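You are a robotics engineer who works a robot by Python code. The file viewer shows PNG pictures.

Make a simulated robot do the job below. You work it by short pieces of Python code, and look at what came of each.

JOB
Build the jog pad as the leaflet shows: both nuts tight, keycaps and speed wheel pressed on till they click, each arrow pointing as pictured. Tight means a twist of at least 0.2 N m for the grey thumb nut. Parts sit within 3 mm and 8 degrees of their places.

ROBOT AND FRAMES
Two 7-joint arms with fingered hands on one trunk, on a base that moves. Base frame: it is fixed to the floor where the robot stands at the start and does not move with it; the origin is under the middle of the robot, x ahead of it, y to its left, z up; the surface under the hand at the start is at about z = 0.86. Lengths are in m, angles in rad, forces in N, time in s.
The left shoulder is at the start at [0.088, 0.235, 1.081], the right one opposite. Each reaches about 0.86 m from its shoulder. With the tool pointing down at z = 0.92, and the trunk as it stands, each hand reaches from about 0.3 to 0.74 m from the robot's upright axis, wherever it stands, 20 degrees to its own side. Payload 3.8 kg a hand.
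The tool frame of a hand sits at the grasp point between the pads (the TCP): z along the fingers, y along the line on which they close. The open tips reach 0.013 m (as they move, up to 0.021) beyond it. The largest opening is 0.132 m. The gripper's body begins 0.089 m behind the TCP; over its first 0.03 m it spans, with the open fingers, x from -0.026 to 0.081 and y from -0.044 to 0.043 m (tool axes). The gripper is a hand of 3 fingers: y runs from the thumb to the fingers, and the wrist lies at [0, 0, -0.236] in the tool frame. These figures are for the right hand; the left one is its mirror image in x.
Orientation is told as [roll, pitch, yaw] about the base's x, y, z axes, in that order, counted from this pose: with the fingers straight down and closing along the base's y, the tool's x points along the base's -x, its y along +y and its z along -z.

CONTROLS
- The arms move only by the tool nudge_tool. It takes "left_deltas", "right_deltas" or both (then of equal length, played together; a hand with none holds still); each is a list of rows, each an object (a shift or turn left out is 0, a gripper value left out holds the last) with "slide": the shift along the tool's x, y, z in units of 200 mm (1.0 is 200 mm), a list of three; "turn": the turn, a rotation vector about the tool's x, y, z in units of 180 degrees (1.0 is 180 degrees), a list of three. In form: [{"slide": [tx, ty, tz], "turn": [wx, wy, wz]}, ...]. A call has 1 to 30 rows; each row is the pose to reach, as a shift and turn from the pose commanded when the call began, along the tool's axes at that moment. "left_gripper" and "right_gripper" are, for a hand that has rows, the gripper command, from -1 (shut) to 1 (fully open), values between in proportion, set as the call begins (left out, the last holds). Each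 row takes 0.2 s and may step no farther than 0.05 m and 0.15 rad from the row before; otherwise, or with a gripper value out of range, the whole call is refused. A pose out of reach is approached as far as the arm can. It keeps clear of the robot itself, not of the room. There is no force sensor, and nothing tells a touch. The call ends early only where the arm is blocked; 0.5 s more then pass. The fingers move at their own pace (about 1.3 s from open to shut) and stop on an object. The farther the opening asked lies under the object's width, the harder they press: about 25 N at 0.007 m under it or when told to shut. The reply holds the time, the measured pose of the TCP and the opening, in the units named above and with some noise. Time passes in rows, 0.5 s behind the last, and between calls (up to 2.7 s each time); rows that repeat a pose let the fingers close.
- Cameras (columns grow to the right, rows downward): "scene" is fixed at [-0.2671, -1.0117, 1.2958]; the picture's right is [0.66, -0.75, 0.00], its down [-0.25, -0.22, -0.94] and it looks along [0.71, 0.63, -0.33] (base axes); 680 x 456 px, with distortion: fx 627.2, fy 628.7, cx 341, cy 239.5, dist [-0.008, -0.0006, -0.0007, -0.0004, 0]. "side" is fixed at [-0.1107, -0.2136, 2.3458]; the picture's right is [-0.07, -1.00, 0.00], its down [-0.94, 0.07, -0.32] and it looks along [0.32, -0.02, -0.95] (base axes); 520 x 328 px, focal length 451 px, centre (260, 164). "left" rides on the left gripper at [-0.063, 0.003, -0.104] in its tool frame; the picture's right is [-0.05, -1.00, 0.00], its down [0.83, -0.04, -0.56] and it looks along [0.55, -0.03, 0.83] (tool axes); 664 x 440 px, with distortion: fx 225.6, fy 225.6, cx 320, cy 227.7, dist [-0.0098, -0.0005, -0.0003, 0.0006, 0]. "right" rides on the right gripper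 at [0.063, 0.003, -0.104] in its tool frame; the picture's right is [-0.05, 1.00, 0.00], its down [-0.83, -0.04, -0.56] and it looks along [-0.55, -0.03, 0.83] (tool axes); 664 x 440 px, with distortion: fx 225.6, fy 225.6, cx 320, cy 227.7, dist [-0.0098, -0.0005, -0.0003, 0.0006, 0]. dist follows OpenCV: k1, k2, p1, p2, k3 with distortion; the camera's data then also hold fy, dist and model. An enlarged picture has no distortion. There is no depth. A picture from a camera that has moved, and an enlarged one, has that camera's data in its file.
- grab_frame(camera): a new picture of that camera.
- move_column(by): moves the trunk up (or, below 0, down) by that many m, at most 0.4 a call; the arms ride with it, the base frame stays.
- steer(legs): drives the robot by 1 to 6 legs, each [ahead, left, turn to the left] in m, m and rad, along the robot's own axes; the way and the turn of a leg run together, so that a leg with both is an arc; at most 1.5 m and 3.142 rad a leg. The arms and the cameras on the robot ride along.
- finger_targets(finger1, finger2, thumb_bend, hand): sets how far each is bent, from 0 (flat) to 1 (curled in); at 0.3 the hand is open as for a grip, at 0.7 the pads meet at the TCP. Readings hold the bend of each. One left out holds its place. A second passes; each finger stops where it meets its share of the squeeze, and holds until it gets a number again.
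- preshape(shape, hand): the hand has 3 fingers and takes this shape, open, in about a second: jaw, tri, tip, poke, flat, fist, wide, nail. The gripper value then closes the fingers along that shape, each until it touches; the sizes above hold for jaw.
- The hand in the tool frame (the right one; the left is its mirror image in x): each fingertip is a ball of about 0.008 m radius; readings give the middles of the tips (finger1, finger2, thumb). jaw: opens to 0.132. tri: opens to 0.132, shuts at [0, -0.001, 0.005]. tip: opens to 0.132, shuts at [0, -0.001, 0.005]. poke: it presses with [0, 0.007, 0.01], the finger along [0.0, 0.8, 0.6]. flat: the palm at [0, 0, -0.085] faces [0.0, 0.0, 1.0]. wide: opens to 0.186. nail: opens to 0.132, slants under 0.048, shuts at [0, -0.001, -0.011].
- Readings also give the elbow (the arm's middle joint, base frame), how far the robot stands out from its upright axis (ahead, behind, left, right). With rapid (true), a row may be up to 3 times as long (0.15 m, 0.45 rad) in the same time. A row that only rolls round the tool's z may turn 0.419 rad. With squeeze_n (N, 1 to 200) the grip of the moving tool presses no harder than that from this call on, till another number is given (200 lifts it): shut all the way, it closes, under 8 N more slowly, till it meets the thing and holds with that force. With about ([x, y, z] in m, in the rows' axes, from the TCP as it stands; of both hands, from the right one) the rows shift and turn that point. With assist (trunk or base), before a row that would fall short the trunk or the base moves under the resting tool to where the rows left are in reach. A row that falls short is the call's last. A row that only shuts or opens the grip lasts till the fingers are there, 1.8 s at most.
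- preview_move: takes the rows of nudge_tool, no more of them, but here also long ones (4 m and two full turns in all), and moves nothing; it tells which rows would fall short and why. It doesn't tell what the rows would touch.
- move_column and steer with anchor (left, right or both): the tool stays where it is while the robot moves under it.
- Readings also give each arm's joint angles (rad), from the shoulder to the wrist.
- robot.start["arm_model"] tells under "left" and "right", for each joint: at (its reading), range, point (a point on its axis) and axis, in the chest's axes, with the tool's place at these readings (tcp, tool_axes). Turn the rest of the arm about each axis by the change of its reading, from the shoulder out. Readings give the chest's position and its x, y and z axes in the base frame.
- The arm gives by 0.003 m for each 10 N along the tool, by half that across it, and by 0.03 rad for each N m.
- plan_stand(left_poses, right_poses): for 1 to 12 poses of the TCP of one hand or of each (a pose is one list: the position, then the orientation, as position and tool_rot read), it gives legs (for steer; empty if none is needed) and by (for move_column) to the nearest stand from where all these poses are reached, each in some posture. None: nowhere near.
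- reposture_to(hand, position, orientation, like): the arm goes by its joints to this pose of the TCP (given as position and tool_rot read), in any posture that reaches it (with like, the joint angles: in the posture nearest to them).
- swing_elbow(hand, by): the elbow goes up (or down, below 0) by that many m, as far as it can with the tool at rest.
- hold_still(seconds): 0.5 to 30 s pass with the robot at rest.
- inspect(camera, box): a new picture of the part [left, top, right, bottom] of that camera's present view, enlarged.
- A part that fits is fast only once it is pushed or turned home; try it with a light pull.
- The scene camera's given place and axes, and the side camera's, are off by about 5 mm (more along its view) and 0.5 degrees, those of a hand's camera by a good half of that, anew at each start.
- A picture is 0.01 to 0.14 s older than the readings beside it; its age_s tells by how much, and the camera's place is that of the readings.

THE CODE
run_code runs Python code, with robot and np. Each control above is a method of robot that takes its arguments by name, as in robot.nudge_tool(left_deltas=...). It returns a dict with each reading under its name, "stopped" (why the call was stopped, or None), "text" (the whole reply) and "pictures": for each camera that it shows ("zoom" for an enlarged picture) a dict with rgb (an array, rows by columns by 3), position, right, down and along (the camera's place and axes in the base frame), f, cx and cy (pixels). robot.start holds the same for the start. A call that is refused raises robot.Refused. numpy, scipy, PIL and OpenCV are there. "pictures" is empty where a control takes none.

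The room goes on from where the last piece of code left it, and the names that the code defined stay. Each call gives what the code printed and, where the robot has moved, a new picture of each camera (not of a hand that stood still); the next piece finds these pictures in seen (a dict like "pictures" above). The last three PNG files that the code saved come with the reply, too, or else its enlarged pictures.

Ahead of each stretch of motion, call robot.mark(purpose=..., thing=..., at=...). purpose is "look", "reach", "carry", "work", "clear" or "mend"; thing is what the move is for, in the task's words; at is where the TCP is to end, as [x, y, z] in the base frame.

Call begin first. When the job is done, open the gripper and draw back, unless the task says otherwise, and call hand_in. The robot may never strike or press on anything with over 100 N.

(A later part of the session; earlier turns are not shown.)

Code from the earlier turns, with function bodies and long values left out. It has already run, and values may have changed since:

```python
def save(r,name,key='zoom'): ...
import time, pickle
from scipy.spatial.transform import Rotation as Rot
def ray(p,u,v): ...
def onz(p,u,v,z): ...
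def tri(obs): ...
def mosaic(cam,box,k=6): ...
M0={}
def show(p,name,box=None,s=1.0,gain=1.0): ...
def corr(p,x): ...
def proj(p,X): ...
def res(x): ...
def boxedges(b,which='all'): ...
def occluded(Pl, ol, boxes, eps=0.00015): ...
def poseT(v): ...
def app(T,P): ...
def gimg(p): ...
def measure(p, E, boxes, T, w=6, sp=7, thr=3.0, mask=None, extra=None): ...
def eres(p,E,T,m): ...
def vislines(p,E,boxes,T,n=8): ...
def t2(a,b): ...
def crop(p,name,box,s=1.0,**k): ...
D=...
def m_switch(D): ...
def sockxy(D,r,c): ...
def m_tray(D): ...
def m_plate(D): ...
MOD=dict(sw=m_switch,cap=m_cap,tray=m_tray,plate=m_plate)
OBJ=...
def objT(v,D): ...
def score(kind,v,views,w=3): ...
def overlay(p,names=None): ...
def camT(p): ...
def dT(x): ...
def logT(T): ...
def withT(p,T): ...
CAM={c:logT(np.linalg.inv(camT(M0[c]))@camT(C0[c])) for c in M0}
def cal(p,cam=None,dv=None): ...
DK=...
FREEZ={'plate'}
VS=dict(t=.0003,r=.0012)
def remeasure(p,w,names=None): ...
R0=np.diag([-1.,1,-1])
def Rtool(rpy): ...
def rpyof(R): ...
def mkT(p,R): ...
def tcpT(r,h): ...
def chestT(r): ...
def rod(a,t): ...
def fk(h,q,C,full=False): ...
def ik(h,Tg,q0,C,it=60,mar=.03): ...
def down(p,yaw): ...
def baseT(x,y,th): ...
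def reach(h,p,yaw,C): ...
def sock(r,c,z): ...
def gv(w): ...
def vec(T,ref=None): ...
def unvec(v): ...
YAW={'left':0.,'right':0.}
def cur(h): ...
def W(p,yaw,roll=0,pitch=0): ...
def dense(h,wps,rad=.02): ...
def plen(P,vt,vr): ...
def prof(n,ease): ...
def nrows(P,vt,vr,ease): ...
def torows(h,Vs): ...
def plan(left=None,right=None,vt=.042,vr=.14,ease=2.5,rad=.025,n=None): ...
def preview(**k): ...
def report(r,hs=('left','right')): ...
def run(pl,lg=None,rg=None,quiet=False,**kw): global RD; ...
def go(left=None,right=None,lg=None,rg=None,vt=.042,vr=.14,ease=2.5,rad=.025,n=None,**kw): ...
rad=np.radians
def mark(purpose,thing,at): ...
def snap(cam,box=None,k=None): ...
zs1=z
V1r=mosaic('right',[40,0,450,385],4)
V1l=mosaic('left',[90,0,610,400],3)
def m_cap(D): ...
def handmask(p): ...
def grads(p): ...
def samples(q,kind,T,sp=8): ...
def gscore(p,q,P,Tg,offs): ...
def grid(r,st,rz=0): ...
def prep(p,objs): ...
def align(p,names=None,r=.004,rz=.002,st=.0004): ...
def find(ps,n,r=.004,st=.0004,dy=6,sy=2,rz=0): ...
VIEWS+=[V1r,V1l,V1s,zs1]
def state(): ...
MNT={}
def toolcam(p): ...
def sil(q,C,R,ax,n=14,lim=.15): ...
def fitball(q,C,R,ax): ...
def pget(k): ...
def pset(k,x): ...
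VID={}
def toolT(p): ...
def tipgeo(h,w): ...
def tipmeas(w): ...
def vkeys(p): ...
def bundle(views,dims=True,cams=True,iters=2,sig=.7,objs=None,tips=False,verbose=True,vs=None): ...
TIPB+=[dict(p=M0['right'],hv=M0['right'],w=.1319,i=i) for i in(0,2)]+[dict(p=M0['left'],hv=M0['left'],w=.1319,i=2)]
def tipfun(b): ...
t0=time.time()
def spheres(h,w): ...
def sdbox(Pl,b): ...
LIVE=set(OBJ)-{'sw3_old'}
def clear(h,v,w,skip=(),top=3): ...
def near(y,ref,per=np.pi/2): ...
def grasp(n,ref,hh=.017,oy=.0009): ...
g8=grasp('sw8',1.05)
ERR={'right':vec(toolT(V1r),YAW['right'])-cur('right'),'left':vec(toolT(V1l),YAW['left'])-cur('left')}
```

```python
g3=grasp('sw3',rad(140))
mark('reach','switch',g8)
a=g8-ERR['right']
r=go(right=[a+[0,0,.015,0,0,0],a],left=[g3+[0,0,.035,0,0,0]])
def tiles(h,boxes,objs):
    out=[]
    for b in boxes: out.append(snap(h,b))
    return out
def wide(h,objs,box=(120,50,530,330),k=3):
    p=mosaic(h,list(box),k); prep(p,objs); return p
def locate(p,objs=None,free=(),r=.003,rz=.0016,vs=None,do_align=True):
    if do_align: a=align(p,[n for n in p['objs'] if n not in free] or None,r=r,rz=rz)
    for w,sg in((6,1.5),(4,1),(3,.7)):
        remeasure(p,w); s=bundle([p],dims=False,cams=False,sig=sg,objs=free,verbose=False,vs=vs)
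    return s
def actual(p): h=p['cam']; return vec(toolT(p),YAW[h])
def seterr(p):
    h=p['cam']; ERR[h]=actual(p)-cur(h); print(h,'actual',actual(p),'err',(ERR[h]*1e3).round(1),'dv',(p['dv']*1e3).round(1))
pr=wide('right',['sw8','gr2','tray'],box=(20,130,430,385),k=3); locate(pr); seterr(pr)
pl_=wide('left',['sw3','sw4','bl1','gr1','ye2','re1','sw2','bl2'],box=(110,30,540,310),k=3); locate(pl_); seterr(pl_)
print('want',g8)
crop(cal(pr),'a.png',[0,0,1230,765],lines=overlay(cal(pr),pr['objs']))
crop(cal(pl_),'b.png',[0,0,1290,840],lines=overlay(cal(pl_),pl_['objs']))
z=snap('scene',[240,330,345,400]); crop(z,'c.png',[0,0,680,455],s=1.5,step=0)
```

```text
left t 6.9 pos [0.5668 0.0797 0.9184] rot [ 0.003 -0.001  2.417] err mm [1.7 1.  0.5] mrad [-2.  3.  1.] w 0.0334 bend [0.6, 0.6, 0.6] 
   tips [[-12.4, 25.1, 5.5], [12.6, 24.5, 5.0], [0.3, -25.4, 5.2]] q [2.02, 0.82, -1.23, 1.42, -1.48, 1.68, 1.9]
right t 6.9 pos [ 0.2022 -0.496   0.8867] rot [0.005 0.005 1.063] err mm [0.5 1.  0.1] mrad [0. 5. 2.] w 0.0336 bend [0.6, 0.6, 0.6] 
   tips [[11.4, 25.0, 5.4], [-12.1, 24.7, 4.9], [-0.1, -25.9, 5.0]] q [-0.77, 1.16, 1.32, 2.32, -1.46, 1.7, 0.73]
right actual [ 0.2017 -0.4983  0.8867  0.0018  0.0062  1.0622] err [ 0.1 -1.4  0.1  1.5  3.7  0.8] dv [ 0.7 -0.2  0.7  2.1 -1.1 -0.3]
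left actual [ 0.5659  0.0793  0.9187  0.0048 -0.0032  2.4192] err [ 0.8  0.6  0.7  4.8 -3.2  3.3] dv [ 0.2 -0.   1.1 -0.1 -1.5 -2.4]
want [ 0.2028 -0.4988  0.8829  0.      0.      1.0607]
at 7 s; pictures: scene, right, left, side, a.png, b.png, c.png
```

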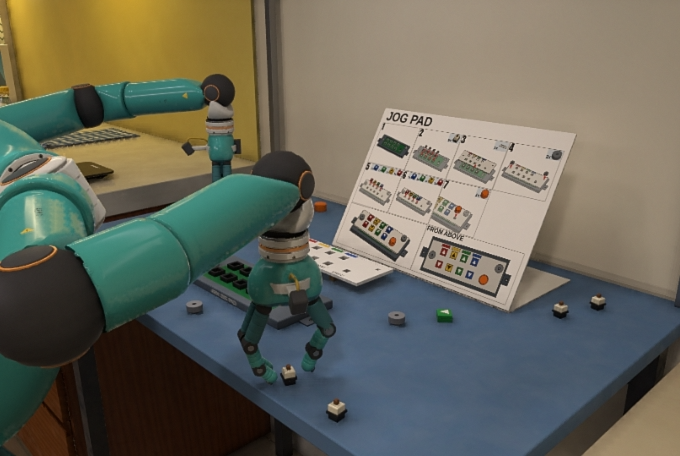

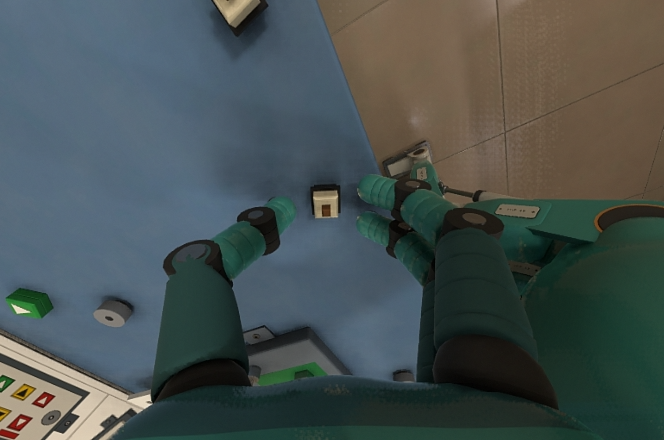

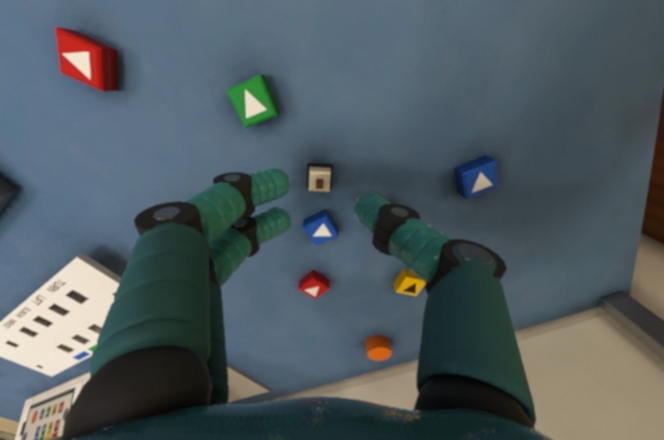

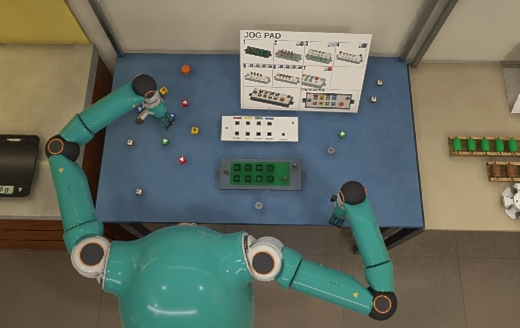

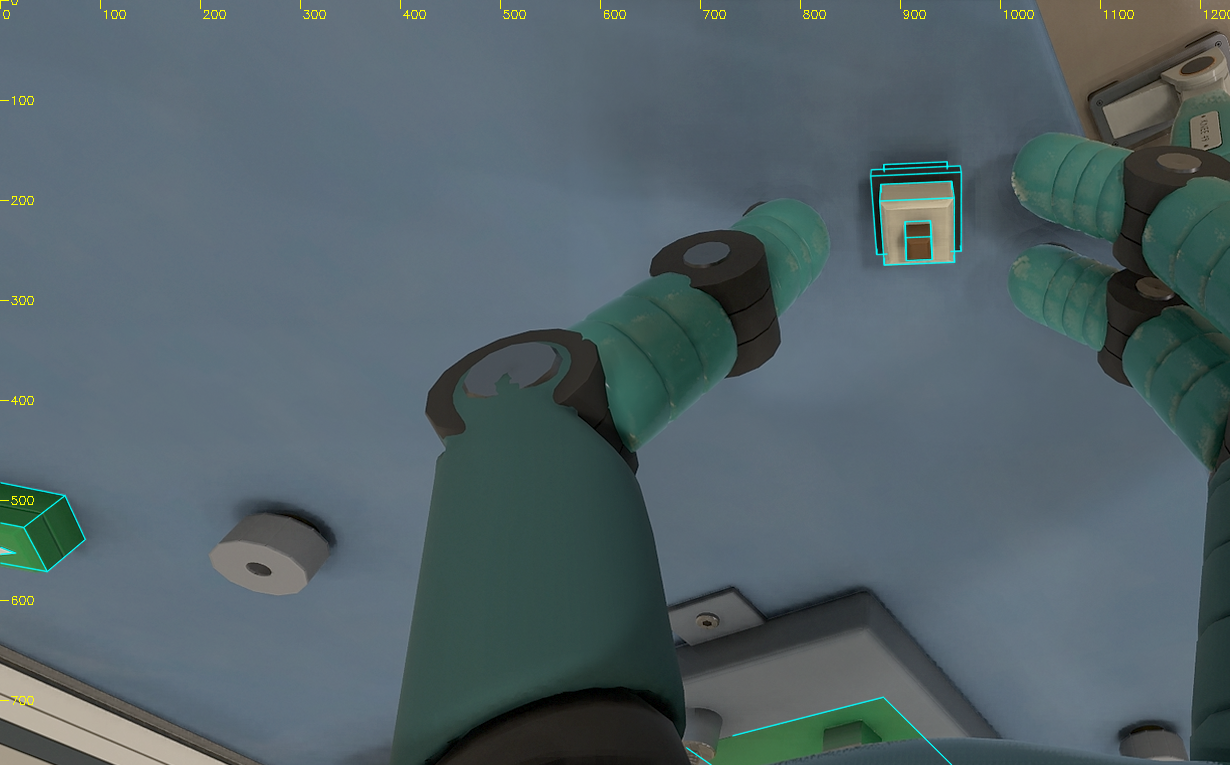

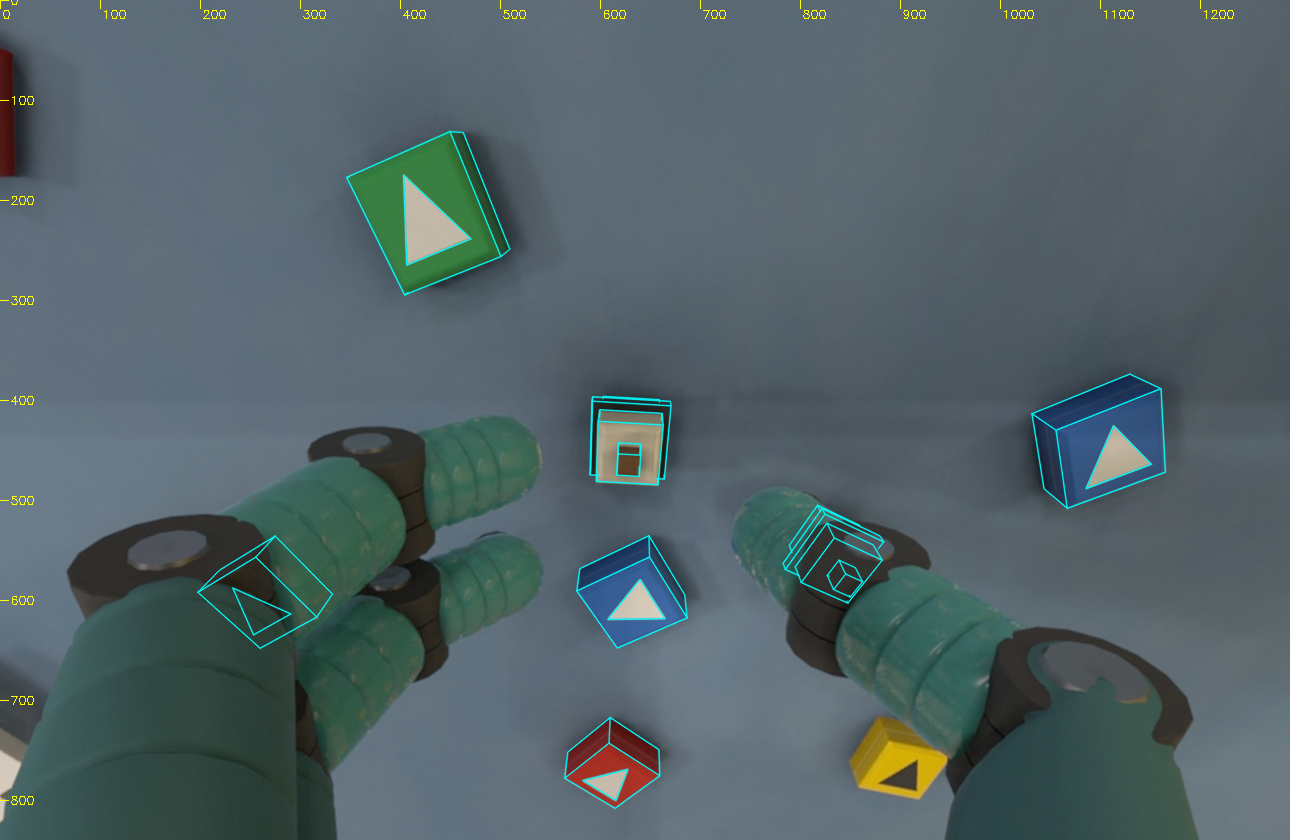

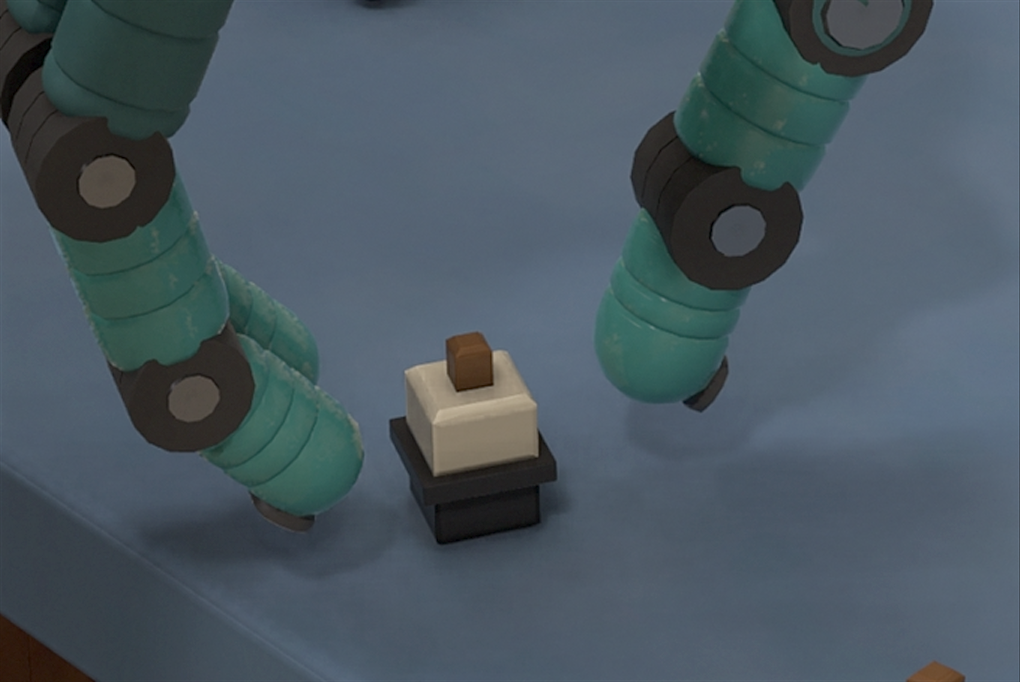

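```python
a=g8-ERR['right']*[1,1,1,.5,.5,.5]
go(right=[a],n=1)
r=go(right=[a],rg=0,n=1,squeeze_n=10)
print(r['text'])
pr=wide('right',['gr2','tray'],box=(20,130,430,385),k=3); locate(pr,r=.002); seterr(pr)
z=snap('right',[270,165,380,238]); crop(cal(z),'a.png',[0,0,664,440],s=1.6,step=0)
z=snap('scene',[240,330,345,400]); crop(z,'c.png',[0,0,680,455],s=1.6,step=0,lines=overlay(cal(z),['sw8']))
```

```text
right t 7.5 pos [ 0.2033 -0.4958  0.8819] rot [ 0.002 -0.004  1.062] err mm [ 0.5  1.6 -0.9] mrad [3. 1. 2.] w 0.0336 bend [0.6, 0.6, 0.6] 
   tips [[11.4, 25.0, 5.4], [-12.1, 24.7, 4.9], [-0.1, -25.9, 5.0]] q [-0.76, 1.15, 1.3, 2.32, -1.47, 1.68, 0.73]
right t 9.1 pos [ 0.2033 -0.4956  0.8822] rot [ 0.002 -0.004  1.062] err mm [ 0.5  1.8 -0.6] mrad [3. 1. 2.] w 0.0087 bend [0.66, 0.67, 0.68] 
   tips [[12.0, 13.6, 4.8], [-11.7, 13.1, 5.3], [-0.3, -11.0, 3.5]] q [-0.76, 1.15, 1.3, 2.32, -1.47, 1.68, 0.73]
t: 9.1
left_position: [0.5668, 0.0798, 0.9184]
left_tool_rot: [0.003, -0.001, 2.415]
left_gripper_width: 0.0334
left_shape: jaw
left_bend: [0.6, 0.6, 0.6]
left_fingertips: [[-0.0124, 0.0251, 0.0055], [0.0126, 0.0245, 0.005], [0.0003, -0.0254, 0.0052]]
left_joint angles: [2.021, 0.819, -1.234, 1.421, -1.477, 1.676, 1.902]
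left_elbow: [0.3959, 0.3227, 1.1198]
right_position: [0.2033, -0.4956, 0.8822]
right_tool_rot: [0.002, -0.004, 1.062]
right_gripper_width: 0.0087
right_shape: jaw
right_bend: [0.66, 0.67, 0.68]
right_fingertips: [[0.012, 0.0136, 0.0048], [-0.0117, 0.0131, 0.0053], [-0.0003, -0.011, 0.0035]]
right_joint angles: [-0.763, 1.15, 1.302, 2.323, -1.468, 1.681, 0.726]
right_elbow: [-0.0909, -0.5314, 1.0828]
right joints allow a turn about the tool's z of: [2.269, -3.665]
trunk travel left (down, up): [-0.375, 0.107]
robot x, y, heading: [0.0004, -0.0004, 0.003]
stands out: [0.619, 0.28, 0.39, 0.594]
chest position: [0.0398, -0.0001, 1.0775]
chest axes: [[0.895, 0.0, -0.4461], [0.0, 1.0, -0.0001], [0.4461, 0.0, 0.895]]
right actual [ 0.2026 -0.4979  0.8825 -0.0013 -0.0021  1.0623] err [-0.2 -0.5 -0.4 -0.5 -0.3  2. ] dv [-0.3 -0.3  0.7  2.  -0.1 -0.8]
at 9 s; pictures: scene, right, side, a.png, c.png
```

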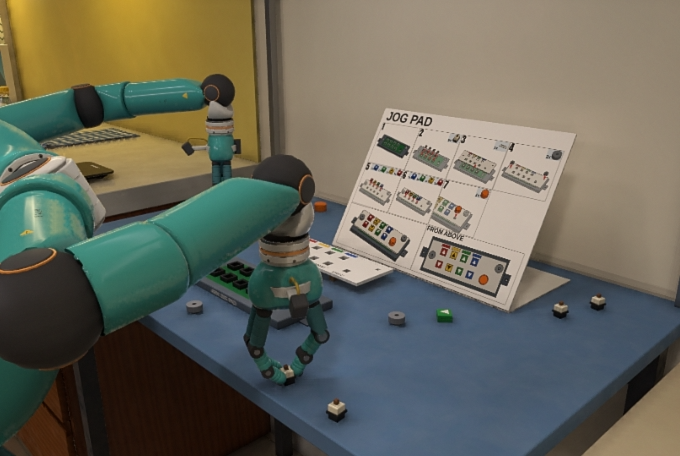

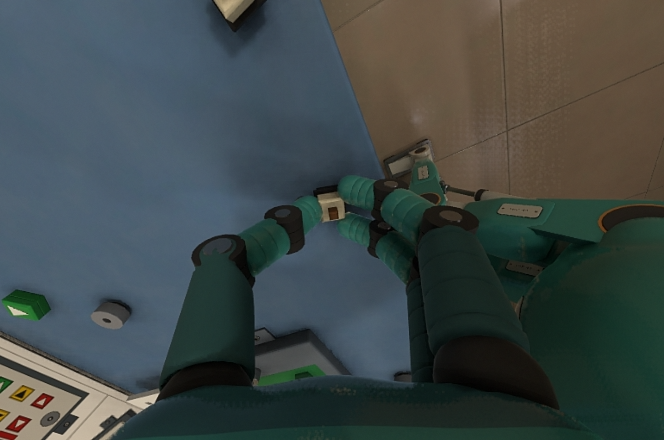

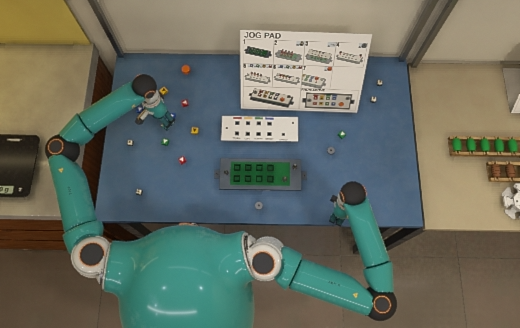

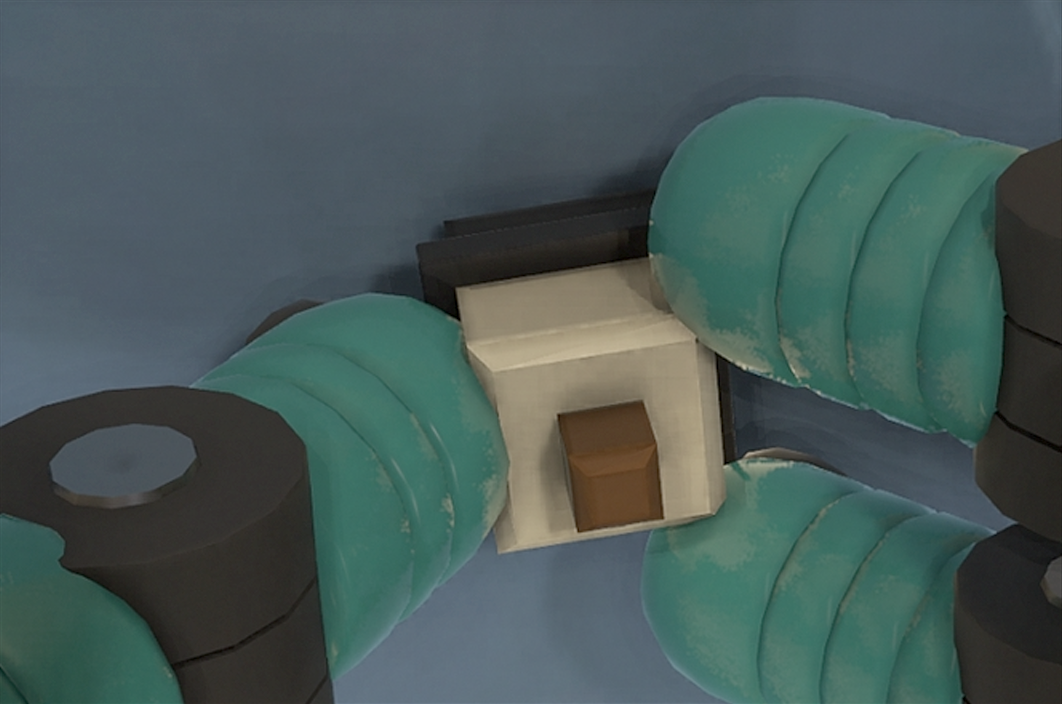

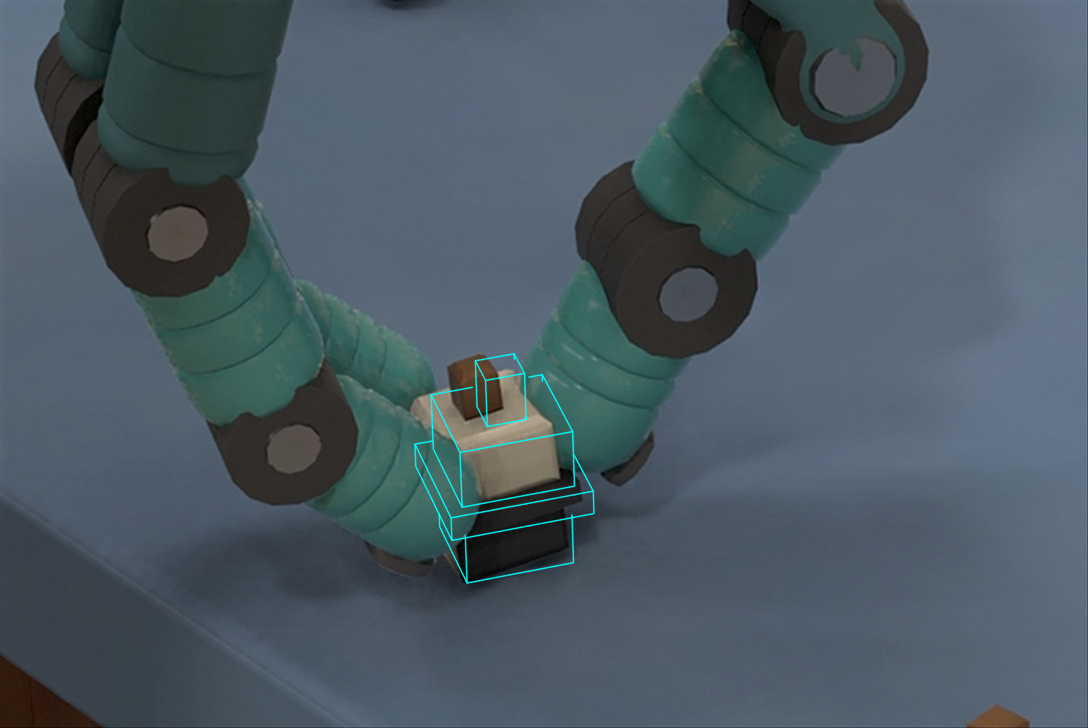

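```python
def T2v(T):
    e=Rot.from_matrix(T[:3,:3]).as_euler('xyz'); return np.r_[T[:2,3],T[2,3]-D['zt'],e[2],e[0],e[1]]
def search6(ps,n,Tt,zc,rx=(-12,12,3),ry=(-6,6,3),rz=(-9,9,3),r=.004,st=.0005,rzz=.001):
    k,v=OBJ[n]; T0=objT(v,D); c=app(T0,[0,0,zc]); o=grid(r,st,rzz); best=(-1,)
    rg=lambda a:np.arange(a[0],a[1]+1e-6,a[2])
    qs=[cal(p) for p in ps]; base=[samples(q,k,T0,10) for q in qs]
    for a in rg(rx):
        for b in rg(ry):
            for g_ in rg(rz):
                R=Rot.from_rotvec(Tt[:3,:3]@rad([a,b,g_])).as_matrix(); M=mkT(c-R@c,R); s=0
                for p,q,(P,Tg) in zip(ps,qs,base):
                    if len(P): s=s+gscore(p,q,app(M,P),Tg@R.T,o)
                if s.max()>best[0]: T=M@T0; T[:3,3]+=o[s.argmax()]; best=(s.max(),T,(a,b,g_),o[s.argmax()])
    OBJ[n][1]=T2v(best[1]); return best[2],best[3]
def refine(ps,n,ws=((8,2.5),(5,1.5),(4,1),(3,.8))):
    for w,sg in ws:
        qs=[]
        for p in ps:
            remeasure(p,w,[n]); q=dict(p); q['ms']={n:p['ms'][n]} if n in p['ms'] else {}
            if 'dv' in q: q['T0']=p['T0']@dT(q.pop('dv'))
            qs.append(q)
        s=bundle(qs,dims=False,cams=False,sig=sg,objs=[n],verbose=False)
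    return s[('o',n)],[np.median(np.abs(eres(cal(p),MOD[OBJ[n][0]](D)[0],objT(OBJ[n][1],D),p['ms'][n]))).round(2) for p in ps if n in p['ms']]
def intool(n,Tt,zc=.016):
    T=np.linalg.inv(Tt)@objT(OBJ[n][1],D); R=R0@T[:3,:3]; e=Rot.from_matrix(R).as_euler('zyx'); 
    return 'grip point mm %s, yaw/tilt-y/tilt-x deg %s'%((app(T,[0,0,zc])*1e3).round(2),np.degrees(e).round(1))
zr=snap('right',[270,165,380,238]); prep(zr,[]); zr['dv']=pr['dv'].copy()
prep(z,[])
OBJ['h8']=['sw',np.r_[OBJ['sw8'][1],0,0]]
t0=time.time(); print(search6([zr,z],'h8',toolT(pr),.016),time.time()-t0); print(refine([zr,z],'h8')); print(intool('h8',toolT(pr)),OBJ['h8'])
crop(cal(zr),'a.png',[0,0,664,440],s=1.6,step=0,lines=overlay(cal(zr),['h8']))
crop(z,'c.png',[150,150,500,420],s=3,step=0,lines=overlay(cal(z),['h8']))
print(refine([zr],'h8')); print(intool('h8',toolT(pr)),OBJ['h8'])
```

```text
((np.float64(9.0), np.float64(0.0), np.float64(-3.0)), array([-0.002 ,  0.0015,  0.    ])) 71.28124713897705
(array([0.0001, 0.0001, 0.0001, 0.0066, 0.0048, 0.0036]), [np.float64(0.5), np.float64(0.48)])
grip point mm [0.7  2.78 4.82], yaw/tilt-y/tilt-x deg [ 3.3 -0.9 -6.9] ['sw', array([ 0.2017, -0.4979,  0.0008,  1.122 , -0.1224, -0.0107])]
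(array([0.0001, 0.0001, 0.0003, 0.0055, 0.0041, 0.0039]), [np.float64(0.3)])
grip point mm [0.92 2.86 4.43], yaw/tilt-y/tilt-x deg [ 4.3 -0.9 -5.7] ['sw', array([ 0.2012, -0.4979,  0.0012,  1.1392, -0.1023, -0.0098])]
at 9 s; pictures: a.png, c.png
```

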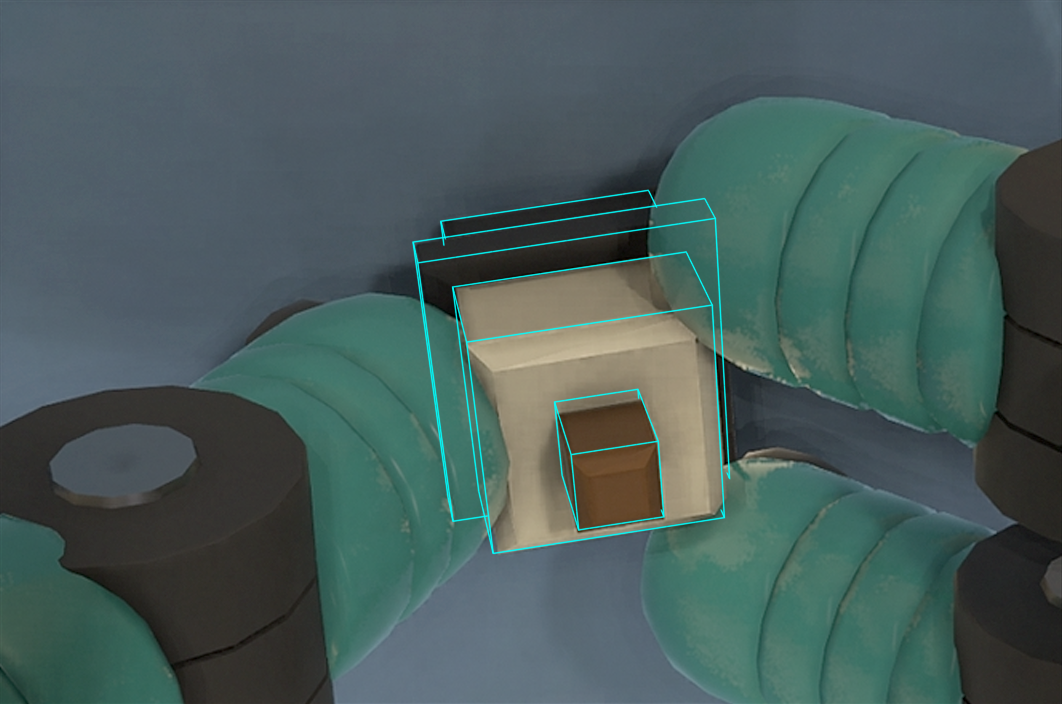

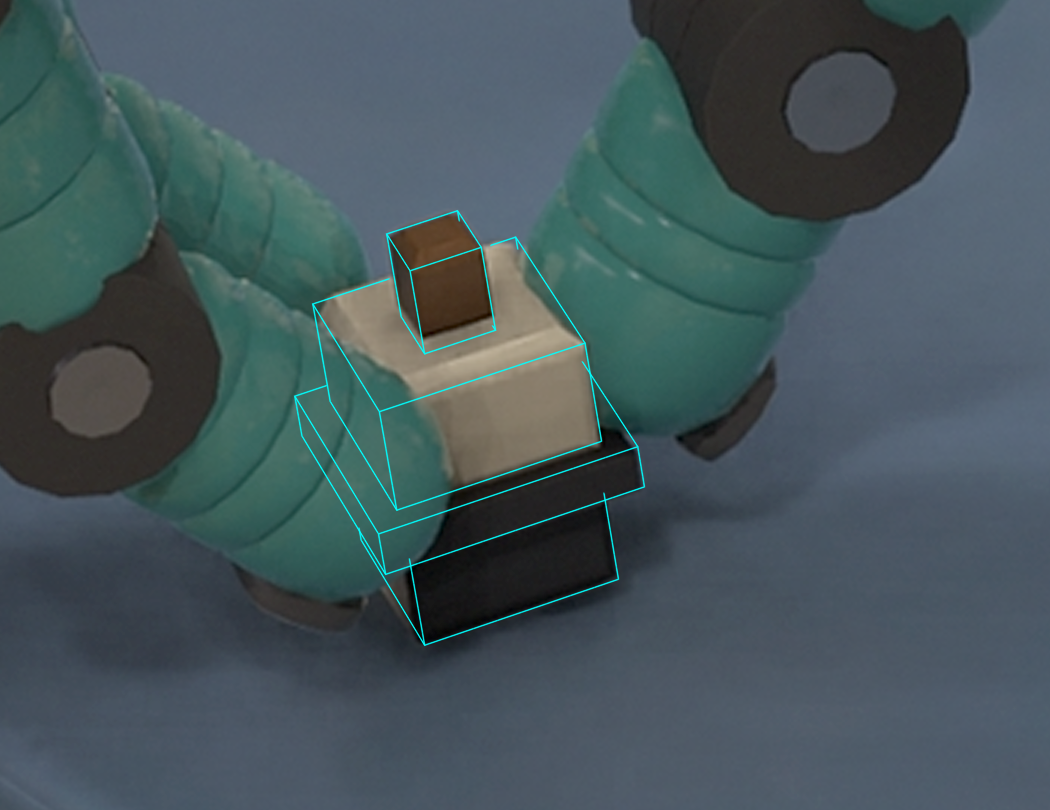

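```python
D.update(sc2=.0057,sz5=.020,ss2=.0016,sz6=.026,sz0=.0002)
def m_switch(D):
    B=[(0,0,D['sz0'],D['sz1'],D['sl'],D['sl']),(0,0,D['sz1'],D['sz2'],D['sf'],D['sf']),(0,0,D['sz2'],D['sz3'],D['sc'],D['sc']),(0,0,D['sz5'],D['sz4'],D['ss'],D['ss']),(0,0,D['sz3'],D['sz5'],D['sc2'],D['sc2'])]
    return boxedges(B[0],'bv')+boxedges(B[1],'tbv')+boxedges(B[2],'tbv')+boxedges(B[3],'tbv')+boxedges(B[4],'t'),B
MOD['sw']=m_switch; DK['sw']+=['sc2','sz5','sz0']
zr['objs']=['h8']; z['objs']=['h8']; zr['sig']=2
zr2=dict(zr); zr2['T0']=zr['T0']@dT(zr2.pop('dv')); zsc=z
for w,sg in((6,1.2),(4,.8),(3,.7)):
    for p in VIEWS: remeasure(p,3)
    remeasure(zr2,w*1.5); remeasure(zsc,min(w,4))
    sdv=bundle(VIEWS+[zr2,zsc],sig=sg,tips=True)
state(); print(intool('h8',toolT(pr)),OBJ['h8'])
crop(cal(zr),'a.png',[150,50,550,400],s=2.5,step=0,lines=overlay(cal(zr),['h8']))
crop(z,'c.png',[200,180,450,400],s=4,step=0,lines=overlay(cal(z),['h8']))
crop(cal(M0['scene']),'b.png',[1040,1220,1200,1410],s=5,step=0,lines=overlay(cal(M0['scene']),['sw5']))
print(refine([zr],'h8')); print(intool('h8',toolT(pr)),OBJ['h8'])
```

```text
median res px 0.307 13819
median res px 0.305 13830
median res px 0.3 13829
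{'zt': 861.06, 'sl': 6.89, 'sf': 8.94, 'sc': 7.08, 'ss': 2.47, 'sz1': 7.96, 'sz2': 11.12, 'sz3': 18.68, 'sz4': 25.2, 'ch': 10.96, 'cz': 11.46, 'ct': 7.63, 'cb': 6.1, 'cw': 7.14, 'tz': 16.0, 'kz': 23.88, 'ko': 10.92, 'ki': 7.1, 'kx': 20.04, 'ky0': 80.0, 'kp': 38.04, 'px': 42.0, 'py0': -101.19, 'py1': 102.97, 'lx': 46.04, 'ly': 134.16, 'lt': 5.45, 'lh': 7.72, 'lky0': 80.07, 'hs': 5.82, 'hb': 3.57, 'hLy': 117.04, 'hRx': 24.02, 'hRy': -117.08, 'hSy': -83.1, 'ca': 13.26, 'Rf': 7.44, 'Rt': 8.38, 'sc2': 5.78, 'sz5': 20.04, 'ss2': 1.6, 'sz6': 26.0, 'sz0': 0.64}
right [-3.22  3.17 -4.59  3.56 -3.29 -4.  ] [0.19 0.17 0.15 1.24 1.11 0.87]
left [-1.14  3.81  2.6   0.02 -1.25 -4.56] [0.2  0.18 0.24 1.26 1.3  1.04]
scene [-6.53 -1.11 -5.32 -0.89  0.87  4.18] [0.44 0.31 0.84 0.15 0.54 0.22]
side [ 0.02 -2.01 -0.21  3.14  0.35  0.68] [1.04 1.04 1.06 0.65 0.64 0.56]
right [-0.1 -0.3 -0.4  1.2 -1.4 -0.4]
left [-0.8  0.3  0.  -0.2  1.  -1.5]
right [-0.5  0.5  0.1  0.8 -0.3 -1.4]
left [ 0.9  0.3  0.3  0.1 -1.  -0.4]
grip point mm [0.88 2.87 4.63], yaw/tilt-y/tilt-x deg [ 4.3 -0.4 -5.8] ['sw', array([ 0.2012, -0.4979,  0.0009,  1.1382, -0.103 , -0.0021])]
(array([0.0002, 0.0002, 0.0005, 0.0098, 0.0078, 0.0066]), [np.float64(0.32)])
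grip point mm [0.98 2.86 4.44], yaw/tilt-y/tilt-x deg [ 4.3 -0.5 -5.7] ['sw', array([ 0.2011, -0.498 ,  0.001 ,  1.1386, -0.1017, -0.0038])]
at 9 s; pictures: a.png, c.png, b.png
```

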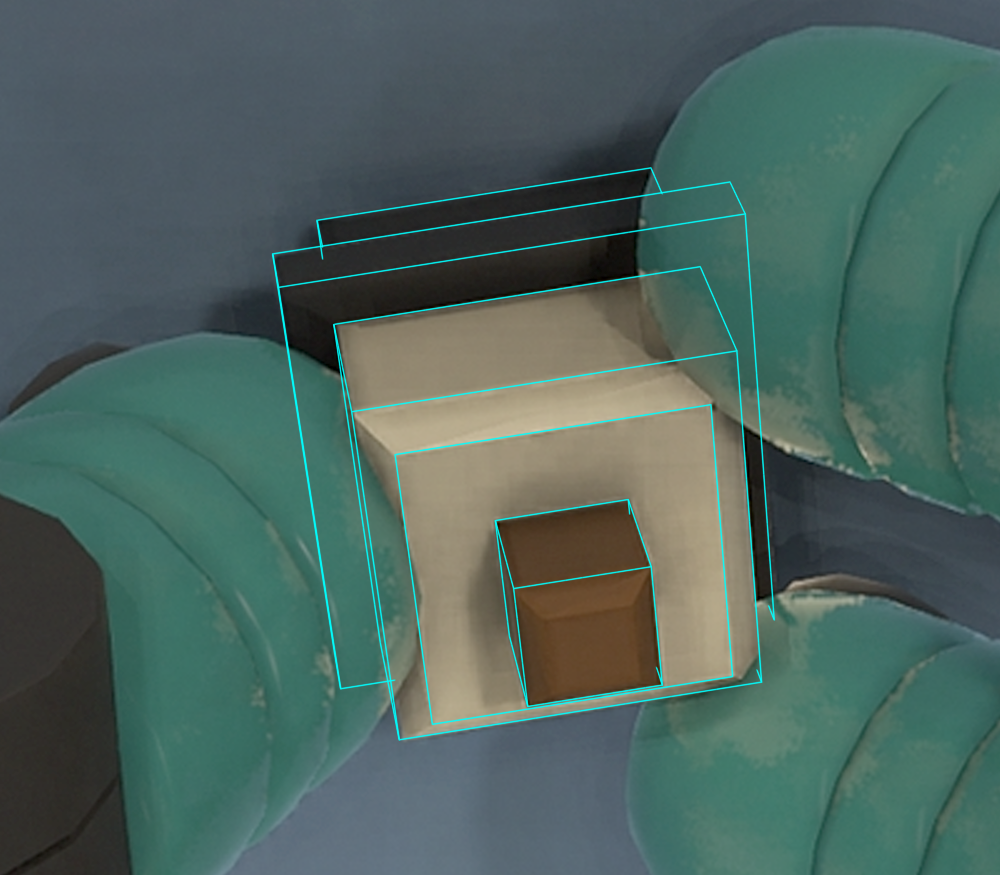

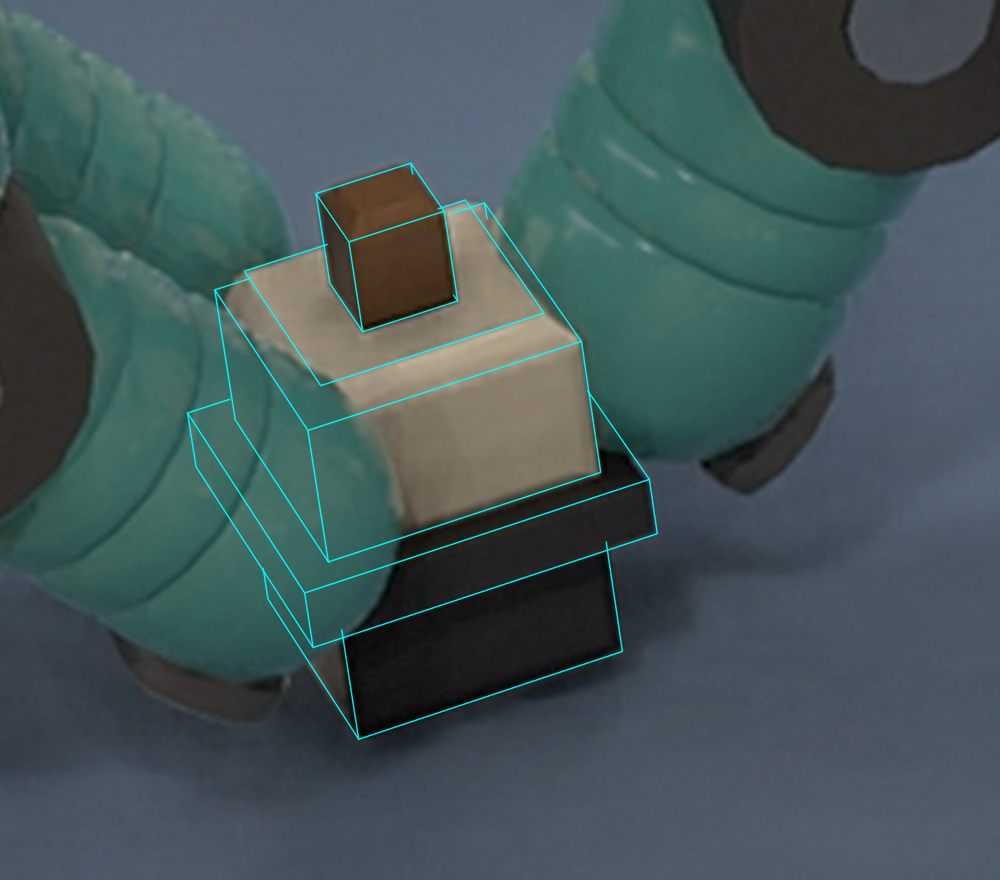

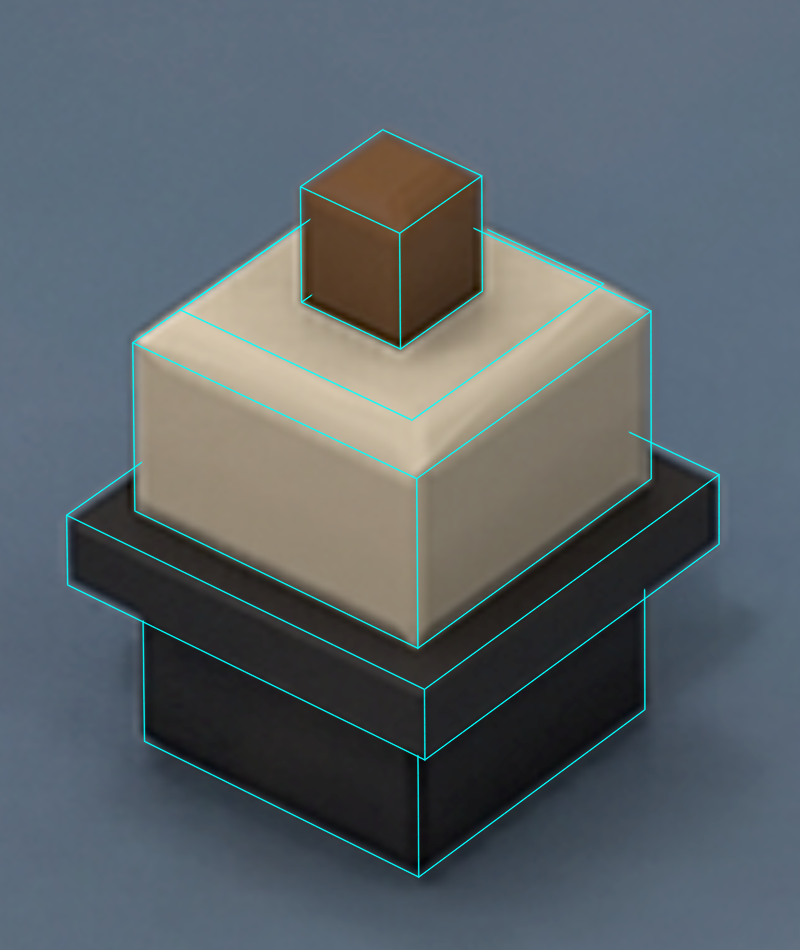

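```python
HELD={'right':np.linalg.inv(toolT(pr))@objT(OBJ['h8'][1],D)}
LIVE.discard('sw8')
def seatT(rc,z,yaw): return poseT([*sock(*rc,z),yaw])
def holdpose(h,T,ref=None): return vec(T@np.linalg.inv(HELD[h]),YAW[h] if ref is None else ref)
TY=OBJ['tray'][1][3]
def up(v,z): v=np.array(v,float); v[2]=z; return v
def dz(v,d): v=np.array(v,float); v[2]+=d; return v
tg=holdpose('right',seatT((0,2),D['kz']+.007,TY+np.pi/2)); print(tg)
wp=[up(cur('right'),.955),up(tg,.955),tg]
preview(right=wp)
mark('carry','switch',tg)
r=go(right=wp,ease=3.5,rad=.035)
def heldview(h,n,objs,box=(165,95,485,305),zc=.016,k=4,rr=.003):
    p=wide(h,objs,box=box,k=k); locate(p,r=rr); seterr(p)
    zz=snap(h,[270,165,380,238] if h=='right' else [262,165,372,238]); prep(zz,[n]); zz['dv']=p['dv'].copy(); zz['sig']=2
    OBJ[n][1]=T2v(toolT(p)@HELD[h]); s=refine([zz],n,ws=((12,3),(8,2),(5,1.2),(4,.8),(3,.7))); print(s[1],intool(n,toolT(p),zc))
    HELD[h]=np.linalg.inv(toolT(p))@objT(OBJ[n][1],D)
    crop(cal(p),'a.png',[0,0,p['rgb'].shape[1],p['rgb'].shape[0]],lines=overlay(cal(p),objs+[n]),step=0)
    crop(cal(zz),'b.png',[0,0,664,440],s=1.3,step=0,lines=overlay(cal(zz),[n]))
    return p,zz
p,zz=heldview('right','h8',['tray'])
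def offs(n,T):
    d=np.linalg.inv(T)@objT(OBJ[n][1],D); e=logT(d); print(n,'off mm',(T[:3,:3]@e[:3]*1e3).round(2),'deg',np.degrees(T[:3,:3]@e[3:]).round(2))
offs('h8',seatT((0,2),D['kz'],TY+np.pi/2))
```

```text
[ 0.3823 -0.2478  0.9121  0.0999  0.0094  1.403 ]
{'right': 12} every row is in reach
right fingertips at the last pose, as now bent (base frame): [[0.367, -0.257, 0.908], [0.372, -0.234, 0.907], [0.393, -0.249, 0.906]]
right t 12.2 pos [ 0.3826 -0.2479  0.9111] rot [0.098 0.008 1.405] err mm [ 0.3 -0.1 -1. ] mrad [ 1. -2.  2.] w 0.0087 bend [0.66, 0.67, 0.68] 
   tips [[12.0, 13.6, 4.8], [-11.7, 13.1, 5.3], [-0.3, -11.0, 3.5]] q [-0.81, 2.26, 1.42, 2.09, -1.18, 1.44, 1.18]
right actual [ 0.3815 -0.2481  0.9109  0.0973  0.0078  1.4039] err [-0.8 -0.3 -1.2 -2.6 -1.5  0.9] dv [ 1.5 -0.1 -0.7 -2.1  2.   1. ]
[np.float64(0.35)] grip point mm [0.99 2.76 4.5 ], yaw/tilt-y/tilt-x deg [ 4.9  0.2 -6. ]
h8 off mm [-0.57 -0.49  5.75] deg [-0.71 -0.35  0.6 ]
at 12 s; pictures: scene, right, side, a.png, b.png
```

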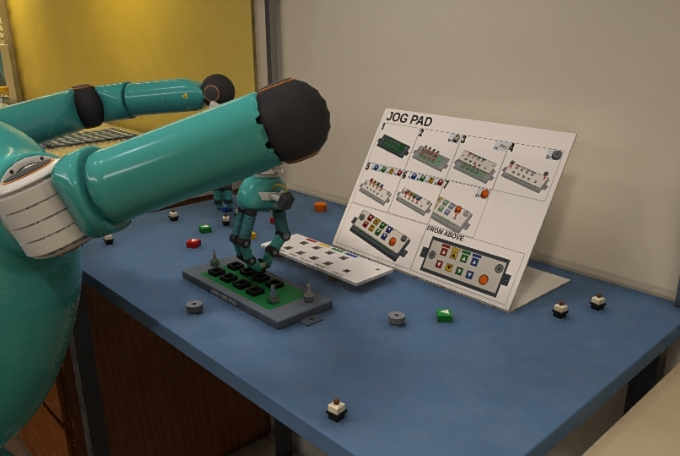

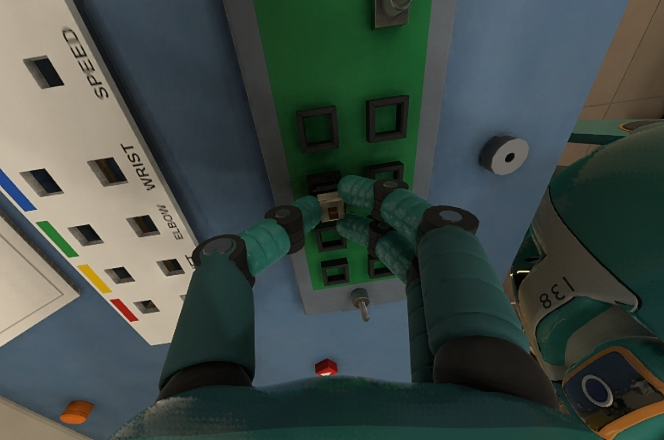

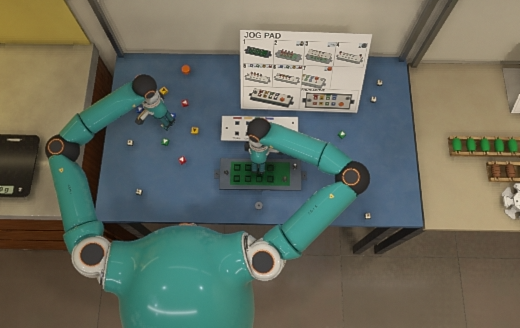

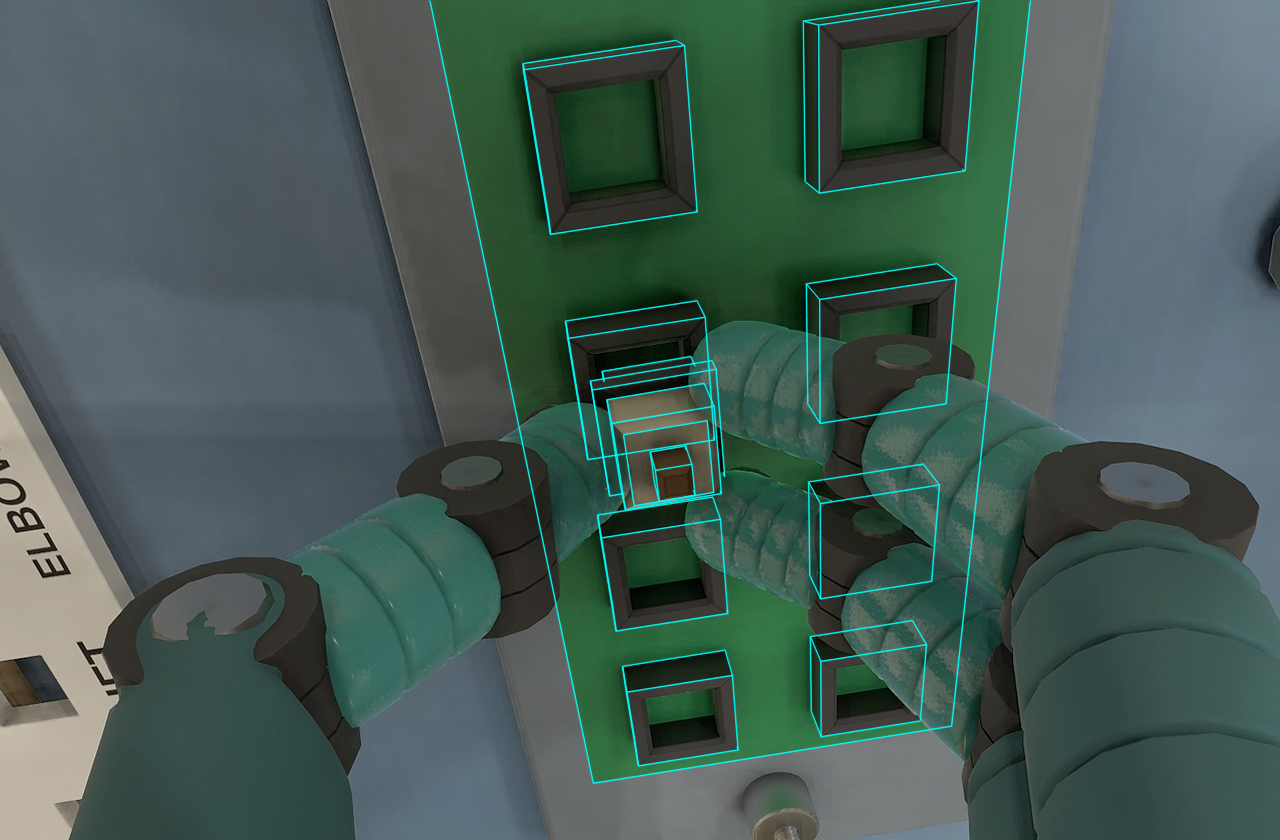

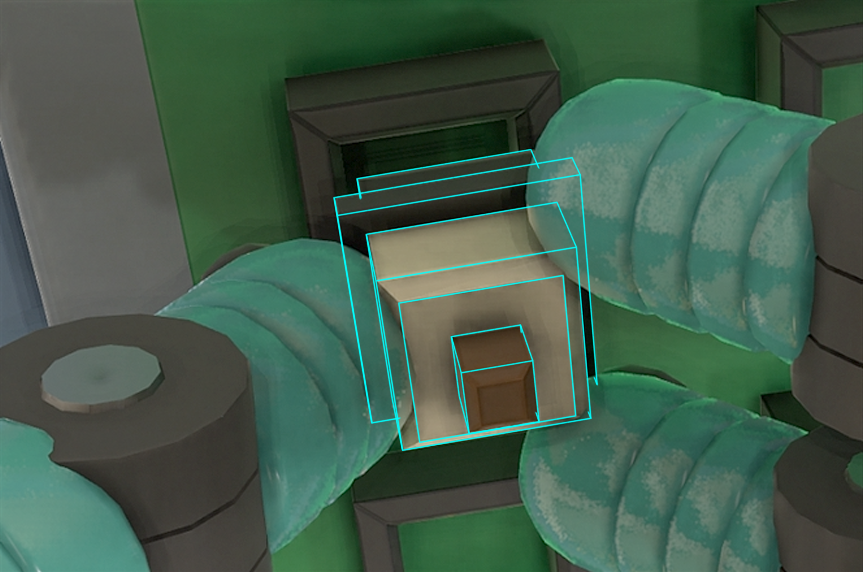

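```python
def sceneview(X,objs,k=6):
    u=proj(cal(M0['scene']),X)/6+[150,190]; s=snap('scene',[u[0]-56,u[1]-38,u[0]+57,u[1]+38]); prep(s,objs); return s
zs=sceneview(sock(0,2,.035),['h8'])
print(refine([zz,zs],'h8',ws=((4,1),(3,.7)))); print(intool('h8',toolT(p))); offs('h8',seatT((0,2),D['kz'],TY+np.pi/2))
HELD['right']=np.linalg.inv(toolT(p))@objT(OBJ['h8'][1],D)
t1=holdpose('right',seatT((0,2),D['kz']+.002,TY+np.pi/2))-ERR['right']; t2=dz(t1,-.002-(D['kz']-D['tz'])+.0003)
print(t1-cur('right'),t2-cur('right'))
r=go(right=[t1,t2],vt=.004,vr=.02,ease=1.2,rad=.001)
p,zz=heldview('right','h8',['tray'])
zs=sceneview(sock(0,2,.035),['h8']); print(refine([zz,zs],'h8',ws=((4,1),(3,.7))))
offs('h8',seatT((0,2),D['tz'],TY+np.pi/2)); crop(cal(zs),'c.png',[150,100,530,360],s=3,step=0,lines=overlay(cal(zs),['h8']))
```

```text
(array([0.0001, 0.0001, 0.0001, 0.0078, 0.0063, 0.0049]), [np.float64(0.3), np.float64(0.44)])
grip point mm [1.09 2.75 4.31], yaw/tilt-y/tilt-x deg [ 4.9  0.  -6. ]
h8 off mm [-0.56 -0.55  5.94] deg [-0.54 -0.35  0.59]
[ 0.0007  0.0003 -0.004   0.0076 -0.0082 -0.0102] [ 0.0007  0.0003 -0.0135  0.0076 -0.0082 -0.0102]
right t 13.5 pos [ 0.3829 -0.2485  0.8991] rot [0.104 0.003 1.396] err mm [-0.1 -1.1  0.6] mrad [-2. -3.  3.] w 0.0073 bend [0.67, 0.67, 0.69] 
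   tips [[12.0, 13.6, 4.8], [-11.7, 13.1, 5.3], [-0.3, -11.0, 3.5]] q [-0.83, 2.26, 1.4, 2.09, -1.19, 1.41, 1.18]
right actual [ 0.3827 -0.248   0.8985  0.1035  0.0024  1.395 ] err [-0.3 -0.6 -0.1 -4.   1.3  2.2] dv [ 0.5 -1.   0.2 -0.3  0.3 -0.6]
[np.float64(0.41)] grip point mm [0.84 2.67 4.93], yaw/tilt-y/tilt-x deg [ 4.8  0.3 -4.6]
(array([0.0001, 0.0001, 0.0001, 0.0085, 0.0075, 0.0057]), [np.float64(0.35), np.float64(0.4)])
h8 off mm [ 0.06 -0.27  1.24] deg [0.19 1.76 0.1 ]
at 14 s; pictures: scene, right, side, a.png, b.png, c.png
```

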